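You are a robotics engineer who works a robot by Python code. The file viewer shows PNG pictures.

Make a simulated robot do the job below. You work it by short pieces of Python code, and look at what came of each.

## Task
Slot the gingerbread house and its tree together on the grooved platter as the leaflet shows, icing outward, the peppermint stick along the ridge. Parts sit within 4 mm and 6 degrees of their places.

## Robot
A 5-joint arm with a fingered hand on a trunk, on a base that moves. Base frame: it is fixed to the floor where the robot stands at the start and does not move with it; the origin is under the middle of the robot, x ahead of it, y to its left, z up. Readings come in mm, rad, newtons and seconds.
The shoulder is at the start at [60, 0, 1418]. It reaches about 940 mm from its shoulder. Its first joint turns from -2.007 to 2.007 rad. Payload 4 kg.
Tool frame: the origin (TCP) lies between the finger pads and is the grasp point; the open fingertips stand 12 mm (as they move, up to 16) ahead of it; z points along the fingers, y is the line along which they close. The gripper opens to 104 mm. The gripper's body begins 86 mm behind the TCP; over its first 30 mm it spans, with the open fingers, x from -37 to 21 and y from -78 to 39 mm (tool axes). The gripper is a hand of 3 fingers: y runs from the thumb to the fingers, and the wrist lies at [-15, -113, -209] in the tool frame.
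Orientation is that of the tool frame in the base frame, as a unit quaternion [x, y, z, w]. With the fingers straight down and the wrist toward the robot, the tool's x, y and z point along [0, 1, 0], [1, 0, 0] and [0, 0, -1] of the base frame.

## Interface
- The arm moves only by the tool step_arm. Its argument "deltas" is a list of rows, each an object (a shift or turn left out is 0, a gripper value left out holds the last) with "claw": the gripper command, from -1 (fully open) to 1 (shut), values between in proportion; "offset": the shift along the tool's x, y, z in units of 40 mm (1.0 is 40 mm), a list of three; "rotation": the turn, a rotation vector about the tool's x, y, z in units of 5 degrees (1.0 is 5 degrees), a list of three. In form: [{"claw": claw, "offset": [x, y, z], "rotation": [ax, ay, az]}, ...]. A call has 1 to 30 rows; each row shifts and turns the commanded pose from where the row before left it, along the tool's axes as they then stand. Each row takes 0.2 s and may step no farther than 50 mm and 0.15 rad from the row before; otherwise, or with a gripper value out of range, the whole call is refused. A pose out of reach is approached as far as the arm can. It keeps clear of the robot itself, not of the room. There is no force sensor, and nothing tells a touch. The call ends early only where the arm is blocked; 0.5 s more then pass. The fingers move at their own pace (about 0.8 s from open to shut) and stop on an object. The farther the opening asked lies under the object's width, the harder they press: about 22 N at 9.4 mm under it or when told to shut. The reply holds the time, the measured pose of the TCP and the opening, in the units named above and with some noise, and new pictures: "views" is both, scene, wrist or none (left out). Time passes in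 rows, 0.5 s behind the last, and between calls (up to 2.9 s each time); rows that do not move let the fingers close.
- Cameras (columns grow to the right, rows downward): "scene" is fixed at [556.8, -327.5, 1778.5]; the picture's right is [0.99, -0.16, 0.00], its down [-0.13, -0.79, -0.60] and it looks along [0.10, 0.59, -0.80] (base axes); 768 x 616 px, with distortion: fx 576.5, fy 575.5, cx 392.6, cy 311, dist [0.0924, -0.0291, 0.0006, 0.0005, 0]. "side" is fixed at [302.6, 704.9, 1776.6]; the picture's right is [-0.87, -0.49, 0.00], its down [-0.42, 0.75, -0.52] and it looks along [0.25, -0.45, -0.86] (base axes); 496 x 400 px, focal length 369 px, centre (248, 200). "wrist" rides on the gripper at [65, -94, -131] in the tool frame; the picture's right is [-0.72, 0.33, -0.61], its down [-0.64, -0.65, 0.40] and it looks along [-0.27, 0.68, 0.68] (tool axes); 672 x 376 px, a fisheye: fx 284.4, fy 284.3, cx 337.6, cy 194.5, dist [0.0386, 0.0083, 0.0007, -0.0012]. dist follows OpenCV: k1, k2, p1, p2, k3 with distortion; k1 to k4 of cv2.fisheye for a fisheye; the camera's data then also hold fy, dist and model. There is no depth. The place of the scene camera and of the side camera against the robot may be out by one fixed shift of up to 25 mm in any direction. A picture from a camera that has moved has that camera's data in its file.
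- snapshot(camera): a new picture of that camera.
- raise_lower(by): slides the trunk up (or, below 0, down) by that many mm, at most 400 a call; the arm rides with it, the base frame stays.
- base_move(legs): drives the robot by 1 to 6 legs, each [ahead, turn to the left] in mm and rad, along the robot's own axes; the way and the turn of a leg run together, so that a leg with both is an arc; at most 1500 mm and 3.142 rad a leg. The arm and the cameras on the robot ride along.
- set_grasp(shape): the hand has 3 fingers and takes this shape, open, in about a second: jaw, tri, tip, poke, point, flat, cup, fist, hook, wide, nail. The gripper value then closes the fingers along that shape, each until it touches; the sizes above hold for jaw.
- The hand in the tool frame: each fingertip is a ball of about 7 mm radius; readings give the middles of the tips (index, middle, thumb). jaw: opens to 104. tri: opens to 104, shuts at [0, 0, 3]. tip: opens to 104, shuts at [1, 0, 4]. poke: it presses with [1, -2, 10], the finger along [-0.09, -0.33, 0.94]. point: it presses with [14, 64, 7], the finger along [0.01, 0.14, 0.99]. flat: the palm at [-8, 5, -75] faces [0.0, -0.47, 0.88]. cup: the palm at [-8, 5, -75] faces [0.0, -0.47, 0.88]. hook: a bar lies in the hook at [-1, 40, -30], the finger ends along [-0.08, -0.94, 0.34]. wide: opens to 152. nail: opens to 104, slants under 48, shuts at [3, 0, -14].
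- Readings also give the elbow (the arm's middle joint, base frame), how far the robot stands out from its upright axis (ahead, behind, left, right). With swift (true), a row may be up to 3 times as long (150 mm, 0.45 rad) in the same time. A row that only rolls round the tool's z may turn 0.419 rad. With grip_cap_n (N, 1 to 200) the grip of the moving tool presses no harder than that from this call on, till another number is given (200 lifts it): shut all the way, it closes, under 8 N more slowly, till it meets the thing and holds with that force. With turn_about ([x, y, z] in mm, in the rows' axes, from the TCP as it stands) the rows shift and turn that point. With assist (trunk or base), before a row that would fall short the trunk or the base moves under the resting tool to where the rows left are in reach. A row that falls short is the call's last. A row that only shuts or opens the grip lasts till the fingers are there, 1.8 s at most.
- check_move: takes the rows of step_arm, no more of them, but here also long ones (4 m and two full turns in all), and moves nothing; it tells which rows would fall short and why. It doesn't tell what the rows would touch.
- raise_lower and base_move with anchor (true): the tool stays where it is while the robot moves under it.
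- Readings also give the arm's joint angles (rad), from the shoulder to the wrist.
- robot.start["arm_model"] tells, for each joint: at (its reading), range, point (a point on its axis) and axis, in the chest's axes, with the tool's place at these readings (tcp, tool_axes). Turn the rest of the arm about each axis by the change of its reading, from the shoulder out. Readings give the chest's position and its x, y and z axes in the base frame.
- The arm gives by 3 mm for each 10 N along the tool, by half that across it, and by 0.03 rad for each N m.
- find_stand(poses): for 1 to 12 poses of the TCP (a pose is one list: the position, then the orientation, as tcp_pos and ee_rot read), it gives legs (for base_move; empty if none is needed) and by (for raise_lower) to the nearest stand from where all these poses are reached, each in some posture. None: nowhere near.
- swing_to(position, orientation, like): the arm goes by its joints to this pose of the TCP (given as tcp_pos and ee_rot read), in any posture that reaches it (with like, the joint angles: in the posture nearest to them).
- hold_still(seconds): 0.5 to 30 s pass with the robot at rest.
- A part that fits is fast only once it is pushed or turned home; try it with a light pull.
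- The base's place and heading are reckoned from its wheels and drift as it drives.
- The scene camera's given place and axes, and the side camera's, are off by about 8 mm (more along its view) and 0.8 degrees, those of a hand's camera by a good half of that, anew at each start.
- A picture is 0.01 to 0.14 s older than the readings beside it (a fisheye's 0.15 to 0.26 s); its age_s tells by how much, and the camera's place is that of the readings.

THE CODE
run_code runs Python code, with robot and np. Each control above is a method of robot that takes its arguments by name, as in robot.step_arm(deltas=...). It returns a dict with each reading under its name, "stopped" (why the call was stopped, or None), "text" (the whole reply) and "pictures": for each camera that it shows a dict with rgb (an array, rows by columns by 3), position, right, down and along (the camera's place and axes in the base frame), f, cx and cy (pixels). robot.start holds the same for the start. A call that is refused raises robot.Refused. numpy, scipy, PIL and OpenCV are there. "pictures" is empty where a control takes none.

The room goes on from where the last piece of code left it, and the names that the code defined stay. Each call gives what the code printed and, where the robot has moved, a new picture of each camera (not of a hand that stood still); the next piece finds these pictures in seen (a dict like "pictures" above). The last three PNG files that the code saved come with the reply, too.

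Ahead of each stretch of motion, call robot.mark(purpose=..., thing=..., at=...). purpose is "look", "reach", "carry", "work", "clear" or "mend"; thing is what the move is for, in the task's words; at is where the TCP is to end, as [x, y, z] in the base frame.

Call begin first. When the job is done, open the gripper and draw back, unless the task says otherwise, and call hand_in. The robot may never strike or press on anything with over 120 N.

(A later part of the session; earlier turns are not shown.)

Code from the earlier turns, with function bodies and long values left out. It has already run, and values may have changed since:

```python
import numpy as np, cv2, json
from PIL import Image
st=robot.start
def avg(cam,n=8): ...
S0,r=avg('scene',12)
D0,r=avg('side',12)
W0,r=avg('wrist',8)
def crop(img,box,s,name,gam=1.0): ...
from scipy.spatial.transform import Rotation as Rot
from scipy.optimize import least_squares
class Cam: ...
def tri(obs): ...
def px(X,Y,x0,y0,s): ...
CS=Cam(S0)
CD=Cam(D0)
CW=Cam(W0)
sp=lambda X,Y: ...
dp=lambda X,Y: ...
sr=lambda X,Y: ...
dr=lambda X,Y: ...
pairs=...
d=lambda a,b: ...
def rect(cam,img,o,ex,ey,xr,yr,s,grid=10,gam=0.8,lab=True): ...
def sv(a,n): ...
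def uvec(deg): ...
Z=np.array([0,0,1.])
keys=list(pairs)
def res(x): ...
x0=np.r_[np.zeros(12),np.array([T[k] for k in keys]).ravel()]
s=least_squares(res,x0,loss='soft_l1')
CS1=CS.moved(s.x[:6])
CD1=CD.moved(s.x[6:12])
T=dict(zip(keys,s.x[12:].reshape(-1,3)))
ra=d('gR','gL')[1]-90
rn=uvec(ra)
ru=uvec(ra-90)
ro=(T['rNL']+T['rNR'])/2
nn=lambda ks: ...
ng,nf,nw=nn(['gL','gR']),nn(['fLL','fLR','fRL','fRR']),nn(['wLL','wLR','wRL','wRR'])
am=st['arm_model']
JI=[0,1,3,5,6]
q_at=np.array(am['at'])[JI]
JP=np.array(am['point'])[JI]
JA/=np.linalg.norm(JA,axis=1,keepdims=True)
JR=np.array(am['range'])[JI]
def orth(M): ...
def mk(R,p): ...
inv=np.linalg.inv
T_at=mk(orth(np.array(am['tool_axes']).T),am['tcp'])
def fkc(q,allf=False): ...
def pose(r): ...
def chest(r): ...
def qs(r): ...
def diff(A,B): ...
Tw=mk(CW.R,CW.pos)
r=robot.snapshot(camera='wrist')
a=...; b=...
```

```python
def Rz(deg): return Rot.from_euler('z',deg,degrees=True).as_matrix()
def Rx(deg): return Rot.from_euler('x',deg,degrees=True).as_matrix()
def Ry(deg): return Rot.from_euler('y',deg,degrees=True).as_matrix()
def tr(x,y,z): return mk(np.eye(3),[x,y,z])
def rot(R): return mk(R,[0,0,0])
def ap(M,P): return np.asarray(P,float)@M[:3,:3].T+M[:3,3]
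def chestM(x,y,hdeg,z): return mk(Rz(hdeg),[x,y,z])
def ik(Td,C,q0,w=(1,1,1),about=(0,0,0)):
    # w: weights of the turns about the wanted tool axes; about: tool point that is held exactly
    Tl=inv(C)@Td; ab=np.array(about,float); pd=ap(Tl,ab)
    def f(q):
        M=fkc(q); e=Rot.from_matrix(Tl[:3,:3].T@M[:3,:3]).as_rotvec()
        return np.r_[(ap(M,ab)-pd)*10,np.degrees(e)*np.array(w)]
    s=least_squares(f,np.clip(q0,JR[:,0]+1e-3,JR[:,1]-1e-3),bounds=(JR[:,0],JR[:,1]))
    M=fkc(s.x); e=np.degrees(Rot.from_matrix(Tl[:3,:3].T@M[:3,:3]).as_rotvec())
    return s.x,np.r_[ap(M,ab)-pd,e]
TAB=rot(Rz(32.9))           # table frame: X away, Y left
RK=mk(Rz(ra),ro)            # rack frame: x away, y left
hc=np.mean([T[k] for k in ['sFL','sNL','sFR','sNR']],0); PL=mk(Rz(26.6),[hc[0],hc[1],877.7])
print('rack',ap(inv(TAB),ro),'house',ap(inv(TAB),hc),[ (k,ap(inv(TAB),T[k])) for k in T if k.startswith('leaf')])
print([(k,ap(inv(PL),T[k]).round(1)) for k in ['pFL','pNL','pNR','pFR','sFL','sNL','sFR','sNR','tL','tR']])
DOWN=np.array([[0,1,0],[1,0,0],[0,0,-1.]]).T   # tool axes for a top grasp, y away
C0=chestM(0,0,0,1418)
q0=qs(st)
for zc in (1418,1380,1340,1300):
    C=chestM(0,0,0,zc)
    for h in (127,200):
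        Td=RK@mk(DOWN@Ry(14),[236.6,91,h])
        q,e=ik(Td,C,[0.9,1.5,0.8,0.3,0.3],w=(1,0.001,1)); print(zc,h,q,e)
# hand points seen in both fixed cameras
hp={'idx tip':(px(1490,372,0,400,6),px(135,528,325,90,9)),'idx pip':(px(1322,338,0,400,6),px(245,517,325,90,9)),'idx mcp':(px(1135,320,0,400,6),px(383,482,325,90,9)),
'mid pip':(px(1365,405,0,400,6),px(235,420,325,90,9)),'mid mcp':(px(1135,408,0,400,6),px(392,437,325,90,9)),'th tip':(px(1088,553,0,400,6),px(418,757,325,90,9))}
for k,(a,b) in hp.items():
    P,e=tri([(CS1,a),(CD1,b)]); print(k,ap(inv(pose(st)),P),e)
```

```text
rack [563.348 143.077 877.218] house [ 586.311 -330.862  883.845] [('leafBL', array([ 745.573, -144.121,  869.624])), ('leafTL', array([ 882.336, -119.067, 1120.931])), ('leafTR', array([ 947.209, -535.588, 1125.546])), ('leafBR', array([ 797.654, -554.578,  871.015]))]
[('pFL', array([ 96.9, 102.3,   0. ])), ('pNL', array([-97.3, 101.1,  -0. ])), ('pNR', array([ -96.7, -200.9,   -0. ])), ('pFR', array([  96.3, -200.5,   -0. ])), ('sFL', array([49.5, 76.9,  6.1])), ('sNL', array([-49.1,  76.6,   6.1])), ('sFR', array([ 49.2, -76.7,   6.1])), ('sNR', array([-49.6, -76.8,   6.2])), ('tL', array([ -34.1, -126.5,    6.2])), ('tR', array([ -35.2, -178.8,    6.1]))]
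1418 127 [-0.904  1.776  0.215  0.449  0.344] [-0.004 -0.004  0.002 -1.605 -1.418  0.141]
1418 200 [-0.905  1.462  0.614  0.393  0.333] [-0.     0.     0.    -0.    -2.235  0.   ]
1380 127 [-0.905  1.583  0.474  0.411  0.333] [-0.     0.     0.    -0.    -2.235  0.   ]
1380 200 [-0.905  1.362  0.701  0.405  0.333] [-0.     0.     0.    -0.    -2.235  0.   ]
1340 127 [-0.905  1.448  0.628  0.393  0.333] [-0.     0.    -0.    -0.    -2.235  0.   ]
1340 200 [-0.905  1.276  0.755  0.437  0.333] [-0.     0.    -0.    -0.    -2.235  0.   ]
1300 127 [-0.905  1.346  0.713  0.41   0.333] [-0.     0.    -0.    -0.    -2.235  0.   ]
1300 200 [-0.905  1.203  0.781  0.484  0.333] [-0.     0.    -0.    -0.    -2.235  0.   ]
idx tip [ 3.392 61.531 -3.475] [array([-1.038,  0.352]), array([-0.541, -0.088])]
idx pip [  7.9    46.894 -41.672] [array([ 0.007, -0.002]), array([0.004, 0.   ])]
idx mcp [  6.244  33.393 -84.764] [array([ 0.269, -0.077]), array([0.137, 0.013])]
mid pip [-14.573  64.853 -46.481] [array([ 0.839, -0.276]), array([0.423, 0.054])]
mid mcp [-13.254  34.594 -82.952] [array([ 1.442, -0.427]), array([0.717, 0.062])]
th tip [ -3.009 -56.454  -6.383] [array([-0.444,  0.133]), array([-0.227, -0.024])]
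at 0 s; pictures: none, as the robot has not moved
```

```python
from scipy.interpolate import PchipInterpolator, CubicSpline
def rows_from(Ts,claws=None):
    rows=[]
    for i in range(1,len(Ts)):
        D=inv(Ts[i-1])@Ts[i]
        r={'offset':[float(v) for v in D[:3,3]/40],'rotation':[float(v) for v in np.degrees(Rot.from_matrix(D[:3,:3]).as_rotvec())/5]}
        if claws is not None: r['claw']=float(np.clip(claws[i-1],-1,1))
        rows.append(r)
    return rows
def timed(Q,vmax=38,wmax=0.12,ease=2.0,nmin=1):
    # Q: dense joint path -> joint rows with a soft start and stop
    Q=np.array(Q); Ts=[fkc(q) for q in Q]
    c=[max(np.linalg.norm(Ts[i+1][:3,3]-Ts[i][:3,3])/vmax,Rot.from_matrix(Ts[i][:3,:3].T@Ts[i+1][:3,:3]).magnitude()/wmax,np.abs(Q[i+1]-Q[i]).max()/0.16,1e-9) for i in range(len(Q)-1)]
    S=np.r_[0,np.cumsum(c)]; n=max(nmin,int(np.ceil(S[-1]+ease)))
    k=np.arange(n)+0.5; v=np.minimum(1,np.minimum(k,n-k)/max(ease,1e-6)); sv_=np.r_[0,np.cumsum(v)]; sv_*=S[-1]/sv_[-1]
    return np.stack([np.interp(sv_,S,Q[:,j]) for j in range(5)],1)
def jspline(W,n=120):
    W=np.array(W)
    if len(W)==2: return np.linspace(W[0],W[1],n)
    t=np.r_[0,np.cumsum([np.linalg.norm(W[i+1]-W[i])**0.7 for i in range(len(W)-1)])]
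    return PchipInterpolator(t,W)(np.linspace(0,t[-1],n))
def claw_of(w): return 1-2*w/104.
# spheres of the hand and arm, for clearance
def hand_spheres(w):
    o=w/104.; S=[]
    for x in (6,-11):
        tip=np.array([x,7+52*o,4]); pip=np.array([x*1.6,26+34*o,-37]); mcp=np.array([x*1.4+1,24,-78])
        S+=[np.r_[tip+(pip-tip)*t,7+2*t] for t in np.linspace(0,1,6)]+[np.r_[pip+(mcp-pip)*t,10+t] for t in np.linspace(0,1,5)]
    tip=np.array([0,-8-52*o,3]); mp=np.array([0,-30-24*o,-45]); cm=np.array([0,-38,-105])
    S+=[np.r_[tip+(mp-tip)*t,8+3*t] for t in np.linspace(0,1,6)]+[np.r_[mp+(cm-mp)*t,13+5*min(1,3*t)] for t in np.linspace(0,1,6)]
    wr=np.array([-15.1,-113.5,-209.3]); a=np.array([0,0.602,0.799])
    for x in (-10,10):
        for t in (120,140,160,180): S.append(np.r_[wr+a*t+[x+8,0,0],22])
    S+=[np.r_[wr+a*t,r] for t,r in ((0,55),(40,48),(80,48),(100,42))]+[np.r_[70,-100,-137,26]]
    return np.array(S)
def arm_spheres(q,C,w):
    M,p=fkc(q,True); H=hand_spheres(w); H[:,:3]=ap(C@M,H[:,:3]); p=ap(C,p)
    A=[np.r_[p[2]+(p[3]-p[2])*t,70-15*t] for t in np.linspace(0,1,8)]+[np.r_[p[1]+(p[2]-p[1])*t,75] for t in np.linspace(0,1,6)]
    return np.vstack([H,A])
ALL=[]   # log of still views
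def grab(r,tag,n=4,cams=('wrist','scene','side')):
    v={'tag':tag,'r':{k:r[k] for k in r if k not in('pictures','text')},'stand':STAND[0]}
    for c in cams:
        p,_=avg(c,n if c=='wrist' else 2); v[c]=p
    ALL.append(v); return v
STAND=[0]
def brief(r):
    print('t',r['time'],'stopped',r['stopped'],'tcp',r['tcp_pos'],'w',r['grip_width'],'tips',r['fingertips'],'q',qs(r),'base',r['robot x, y, heading'],'chest',r['chest position'])
    ex=[k for k in r if k not in st]
    if ex: print({k:r[k] for k in ex})
QC=[q_at.copy()]; LAST=[st]; WID=[104.]
def run(Qr,w=None,check=True,dry=False,wspan=(0,1),**kw):
    Ts=[fkc(q) for q in Qr]; n=len(Ts)-1
    cl=None
    if w is not None:
        t=np.clip((np.arange(1,n+1)/n-wspan[0])/(wspan[1]-wspan[0]),0,1); cl=claw_of(WID[0]+(w-WID[0])*t)
    rows=rows_from(Ts,cl)
    if check or dry:
        c=robot.check_move(deltas=rows[:30]); print(n,'rows; check:',c.get('would fall short'))
        if dry: return c
        if c.get('would fall short') not in (None,'none','no row','nothing') and 'row 'in str(c.get('would fall short')): raise RuntimeError(c['text'])
    for i in range(0,n,30):
        r=robot.step_arm(deltas=rows[i:i+30],**kw); LAST[0]=r
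        if r['stopped']: break
    if w is not None: WID[0]=w
    QC[0]=np.array(Qr[-1]); brief(r); print(' q err (deg)',np.degrees(qs(r)-QC[0]))
    return r
RK=mk(Rz(ra),ro+[1,3,-8]); PL[:3,3]+=[1,3,-8]
C=chestM(0,0,0,1418)
qC,e=ik(RK@mk(DOWN@Ry(12),[236.6,91,148+40+78]),C,[-0.9,1.5,0.8,0.3,0.3],w=(1,0.001,1)); print(qC,e)
Q=jspline([q_at,qC]); Qr=timed(Q)
for q in Qr:
    S=arm_spheres(q,C,70); Pt=ap(inv(TAB),S[:,:3]); over=Pt[:,0]+S[:,3]>425
    print(ap(inv(RK),fkc(q)[:3,3]+[0,0,1418]).round(0), (S[over,2]-S[over,3]).min().round(0) if over.any() else None)
c=run(Qr,w=34,dry=True); print(c['text'])
```

```text
[-0.906  1.334  0.699  0.436  0.335] [-0.     0.     0.    -0.    -0.174  0.   ]
[-282. -291.   86.] None
[-275. -292.   80.] None
[-252. -293.   63.] None
[-220. -294.   43.] 1280.0
[-186. -293.   27.] 902.0
[-150. -290.   15.] 888.0
[-114. -284.    6.] 849.0
[ -77. -276.    1.] 845.0
[ -41. -265.   -0.] 845.0
[  -5. -251.    2.] 848.0
[  28. -236.    8.] 855.0
[  61. -217.   16.] 864.0
[  90. -197.   27.] 876.0
[ 118. -175.   41.] 891.0
[ 143. -151.   57.] 908.0
[ 165. -126.   75.] 927.0
[ 184. -100.   95.] 947.0
[200. -73. 116.] 969.0
[214. -46. 139.] 993.0
[224. -18. 162.] 1018.0
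[232.   9. 187.] 1043.0
[236.  37. 213.] 1070.0
[238.  64. 239.] 1096.0
[237.  84. 259.] 1115.0
[237.  91. 266.] 1122.0
24 rows; check: None
every row is in reach
fingertips at the last pose, as now bent (base frame): [[574.0, 683.0, 1134.0], [585.0, 671.0, 1129.0], [484.0, 609.0, 1133.0]]
at 0 s; pictures: scene, wrist, side
```

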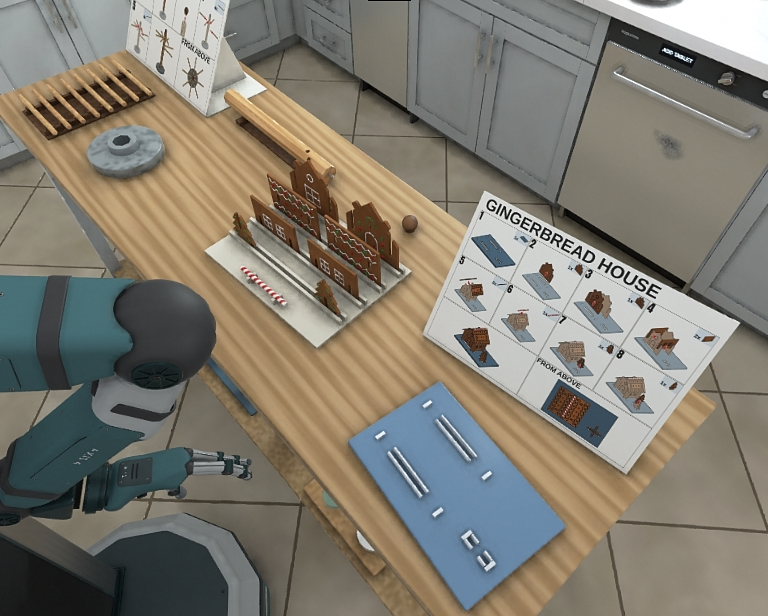

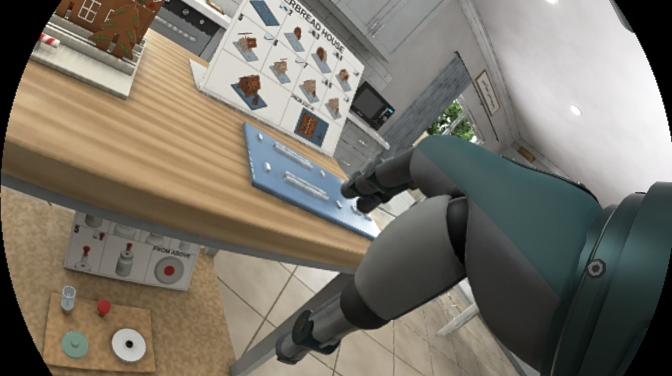

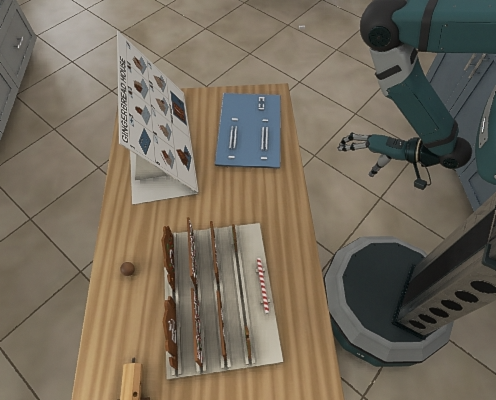

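```python
def coords(q): return np.r_[fkc(q)[:3,3],q[1]+q[2]+q[3],q[4]]
def from_coords(c,q0):
    q=np.array(q0,float); q[4]=c[4]
    for it in range(30):
        q[3]=c[3]-q[1]-q[2]; M,p=fkc(q,True); e=c[:3]-M[:3,3]
        if np.abs(e).max()<1e-4: break
        J=np.zeros((3,3))
        for j in range(3):
            qq=q.copy(); qq[j]+=1e-5; qq[3]=c[3]-qq[1]-qq[2]; J[:,j]=(fkc(qq)[:3,3]-M[:3,3])/1e-5
        dq=np.linalg.solve(J,e); q[:3]+=dq*min(1,0.3/np.abs(dq).max()); q[2]=max(q[2],0.0)
    else: raise RuntimeError('no ik '+str(c))
    return q
def cpath(W,n=100):
    # W: joint waypoints or ('c',coords); smooth path in TCP place, pitch and roll
    Cs=np.array([w[1] if isinstance(w,tuple) else coords(w) for w in W],float)
    dd=np.diff(Cs,axis=0); L=np.sqrt((dd[:,:3]**2).sum(1)+(dd[:,3]*250)**2+(dd[:,4]*200)**2)+1e-6
    t=np.r_[0,np.cumsum(L**0.75)]; tt=np.linspace(0,t[-1],n)
    P=PchipInterpolator(t,Cs)(tt) if len(W)>2 else np.linspace(Cs[0],Cs[1],n)
    q=W[0];Q=[]
    for c in P: q=from_coords(c,q);Q.append(q)
    Q=np.array(Q)
    bad=(Q<JR[:,0]-0.006)|(Q>JR[:,1]+0.006)
    if bad.any(): print('JOINT LIMIT',np.unique(np.where(bad)[1]),Q.min(0),Q.max(0))
    return Q
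cA=coords(q_at);cC=coords(qC)
cB=np.r_[ap(inv(C)@RK,[0,-95,205]),cA[3]*0.35+cC[3]*0.65,0.15]
Q=cpath([q_at,('c',cB),qC]); Qr=timed(Q)
for q in Qr:
    S=arm_spheres(q,C,70); Pt=ap(inv(TAB),S[:,:3]); over=Pt[:,0]+S[:,3]>425
    print(ap(inv(RK),fkc(q)[:3,3]+[0,0,1418]).round(0), (S[over,2]-S[over,3]).min().round(0) if over.any() else None,q)
```

```text
[-282. -291.   86.] None [-0.036  1.685  2.328 -2.01   0.053]
[-275. -286.   90.] None [-0.063  1.66   2.341 -1.989  0.054]
[-254. -273.  100.] 1302.0 [-0.141  1.582  2.374 -1.918  0.057]
[-225. -254.  114.] 1339.0 [-0.234  1.473  2.407 -1.807  0.063]
[-197. -235.  127.] 1001.0 [-0.318  1.362  2.425 -1.68   0.071]
[-168. -215.  140.] 1013.0 [-0.393  1.254  2.426 -1.541  0.079]
[-140. -196.  153.] 1024.0 [-0.459  1.154  2.41  -1.394  0.089]
[-112. -176.  164.] 1010.0 [-0.518  1.067  2.377 -1.244  0.1  ]
[ -83. -156.  176.] 1023.0 [-0.57   0.997  2.329 -1.096  0.112]
[ -55. -135.  186.] 1035.0 [-0.617  0.944  2.265 -0.952  0.124]
[ -26. -114.  196.] 1046.0 [-0.659  0.909  2.188 -0.814  0.138]
[  3. -93. 206.] 1056.0 [-0.697  0.892  2.098 -0.682  0.151]
[ 31. -72. 215.] 1066.0 [-0.731  0.889  1.997 -0.555  0.167]
[ 59. -50. 223.] 1076.0 [-0.762  0.899  1.885 -0.43   0.184]
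[ 88. -28. 231.] 1085.0 [-0.79   0.922  1.761 -0.308  0.204]
[116.  -6. 239.] 1094.0 [-0.816  0.958  1.623 -0.186  0.225]
[144.  16. 246.] 1102.0 [-0.84   1.007  1.471 -0.064  0.248]
[169.  36. 252.] 1108.0 [-0.859  1.064  1.317  0.05   0.27 ]
[191.  53. 257.] 1114.0 [-0.875  1.126  1.162  0.155  0.29 ]
[209.  68. 261.] 1118.0 [-0.888  1.192  1.008  0.254  0.308]
[225.  81. 264.] 1120.0 [-0.898  1.262  0.853  0.347  0.323]
[234.  89. 265.] 1122.0 [-0.904  1.316  0.737  0.414  0.332]
[237.  91. 266.] 1122.0 [-0.906  1.334  0.699  0.436  0.335]
at 0 s; pictures: none, as the robot has not moved
```

```python
ALL.append({'tag':'start','r':{k:st[k] for k in st if k not in('pictures','text')},'stand':0,'wrist':W0,'scene':S0,'side':D0})
robot.mark(purpose='reach',thing='gingerbread house: back gable',at=ap(RK,[236.6,91,128]).tolist())
i=int(np.argmin([np.linalg.norm(coords(q)[:3]-cB[:3]) for q in Q]))+6
r=run(timed(Q[:i+1]),w=60); v=grab(r,'B')
r=run(timed(Q[i:]),w=36); v2=grab(r,'C')
crop(v['wrist']['rgb'],(0,0,672,376),2.5,'a.png',0.8)
crop(v2['wrist']['rgb'],(0,0,672,376),2.5,'b.png',0.8)
for v_ in ALL: print((inv(pose(v_['r']))@mk(Cam(v_['wrist']).R,v_['wrist']['position']))[:3,3], diff(chest(v_['r'])@fkc(qs(v_['r'])),pose(v_['r'])))
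```

```text
13 rows; check: None
t 3.1 stopped None tcp [466.0, 392.9, 1084.9] w 55.9 tips [[6.2, 35.9, 3.7], [-11.0, 34.9, 4.2], [-0.2, -34.3, 3.1]] q [-0.731  0.89   1.984 -0.541  0.166] base [-0.3, -1.8, 0.001] chest [1.1, 0.9, 1418.5]
{"joints allow a turn about the tool's z of": [0.0, 0.0]}
 q err (deg) [ 0.107  0.071 -0.417  0.403 -0.082]
11 rows; check: None
t 5.8 stopped None tcp [532.9, 644.3, 1135.7] w 36.6 tips [[5.6, 24.9, 4.4], [-11.0, 25.4, 3.7], [-1.1, -26.5, 3.6]] q [-0.908  1.33   0.703  0.435  0.333] base [-0.3, -1.8, 0.001] chest [1.1, 0.9, 1418.5]
{"joints allow a turn about the tool's z of": [0.0, 0.0]}
 q err (deg) [-0.11  -0.222  0.25  -0.044 -0.095]
[  66.024  -93.458 -131.249] [-1.352 -1.543 -0.97   0.019  0.056 -0.097]
[  65.609  -93.69  -130.18 ] [-1.933 -0.453 -0.121 -0.011  0.102 -0.023]
[  66.1    -95.723 -131.373] [ 1.528 -0.738 -1.041 -0.135 -0.008 -0.009]
at 6 s; pictures: scene, wrist, side, a.png, b.png
```

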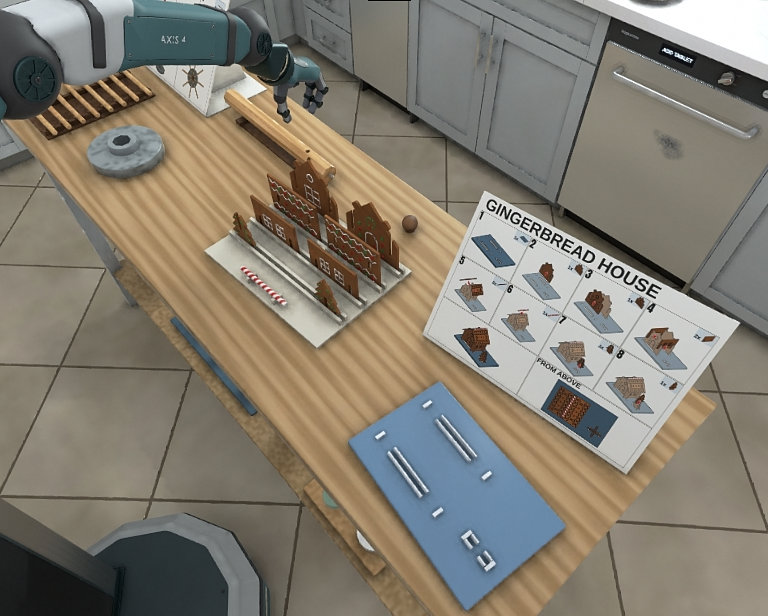

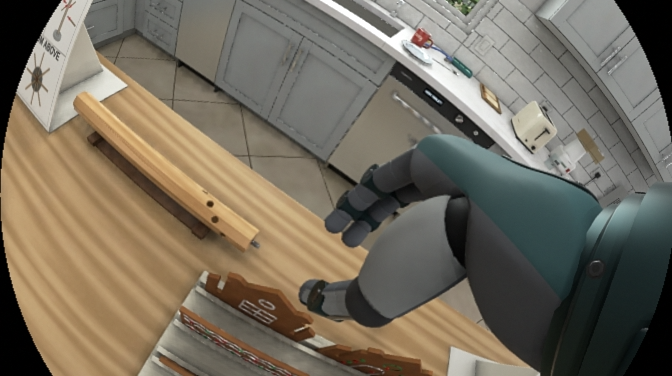

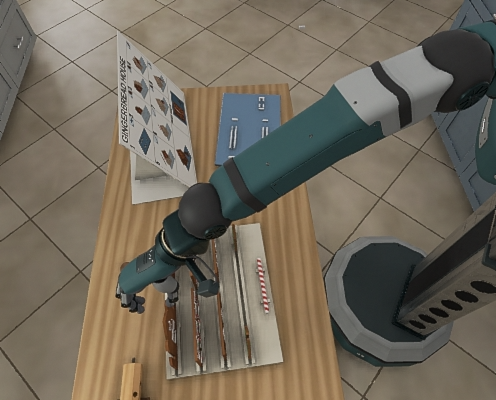

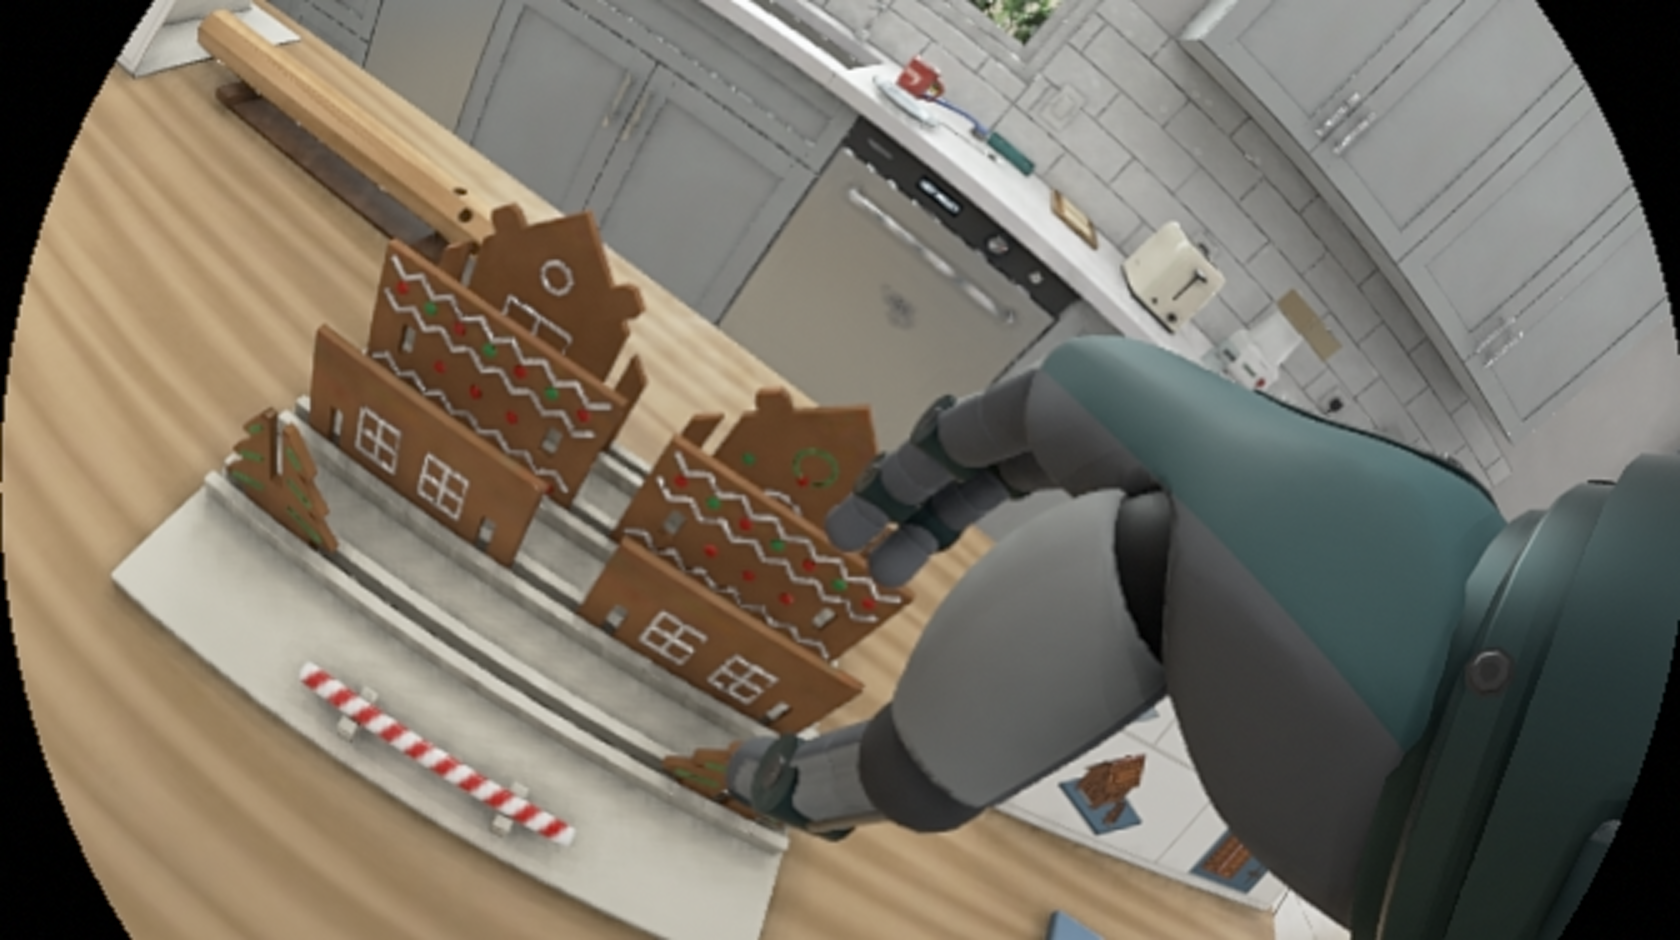

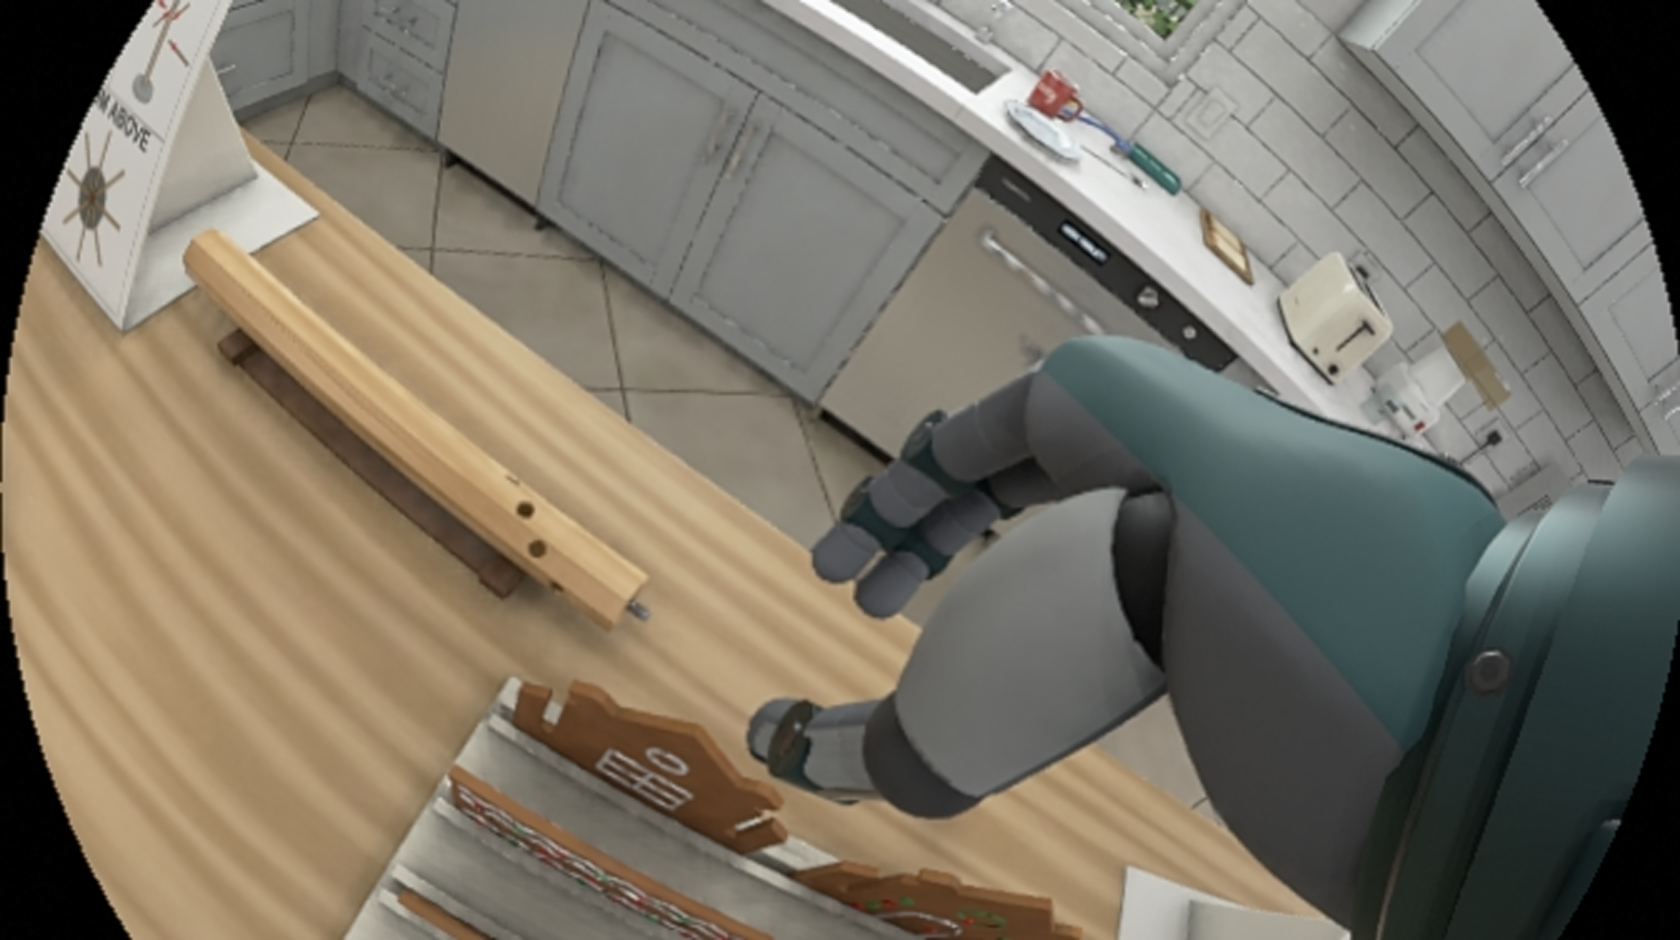

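```python
vB,vC=ALL[1],ALL[2]
cb=Cam(vB['wrist']);cc=Cam(vC['wrist'])
o=RK[:3,3]
sv(rect(cb,vB['wrist']['rgb'],o+rn*(ng-3),ru,Z,(-180,180),(40,175),5),'a.png')
sv(np.vstack([rect(cb,vB['wrist']['rgb'],o+rn*(nf-3),ru,Z,(-180,180),(-5,120),5),rect(cb,vB['wrist']['rgb'],o+rn*(nw-3),ru,Z,(-180,180),(-5,100),5)]),'b.png')
sv(np.hstack([rect(cb,vB['wrist']['rgb'],o+rn*(nw-58),ru,Z,(-180,-80),(-5,115),8),rect(CW,W0['rgb'],o+rn*(nw-58),ru,Z,(80,180),(-5,115),8)]),'c.png')
```

```text
at 6 s; pictures: a.png, b.png, c.png
```

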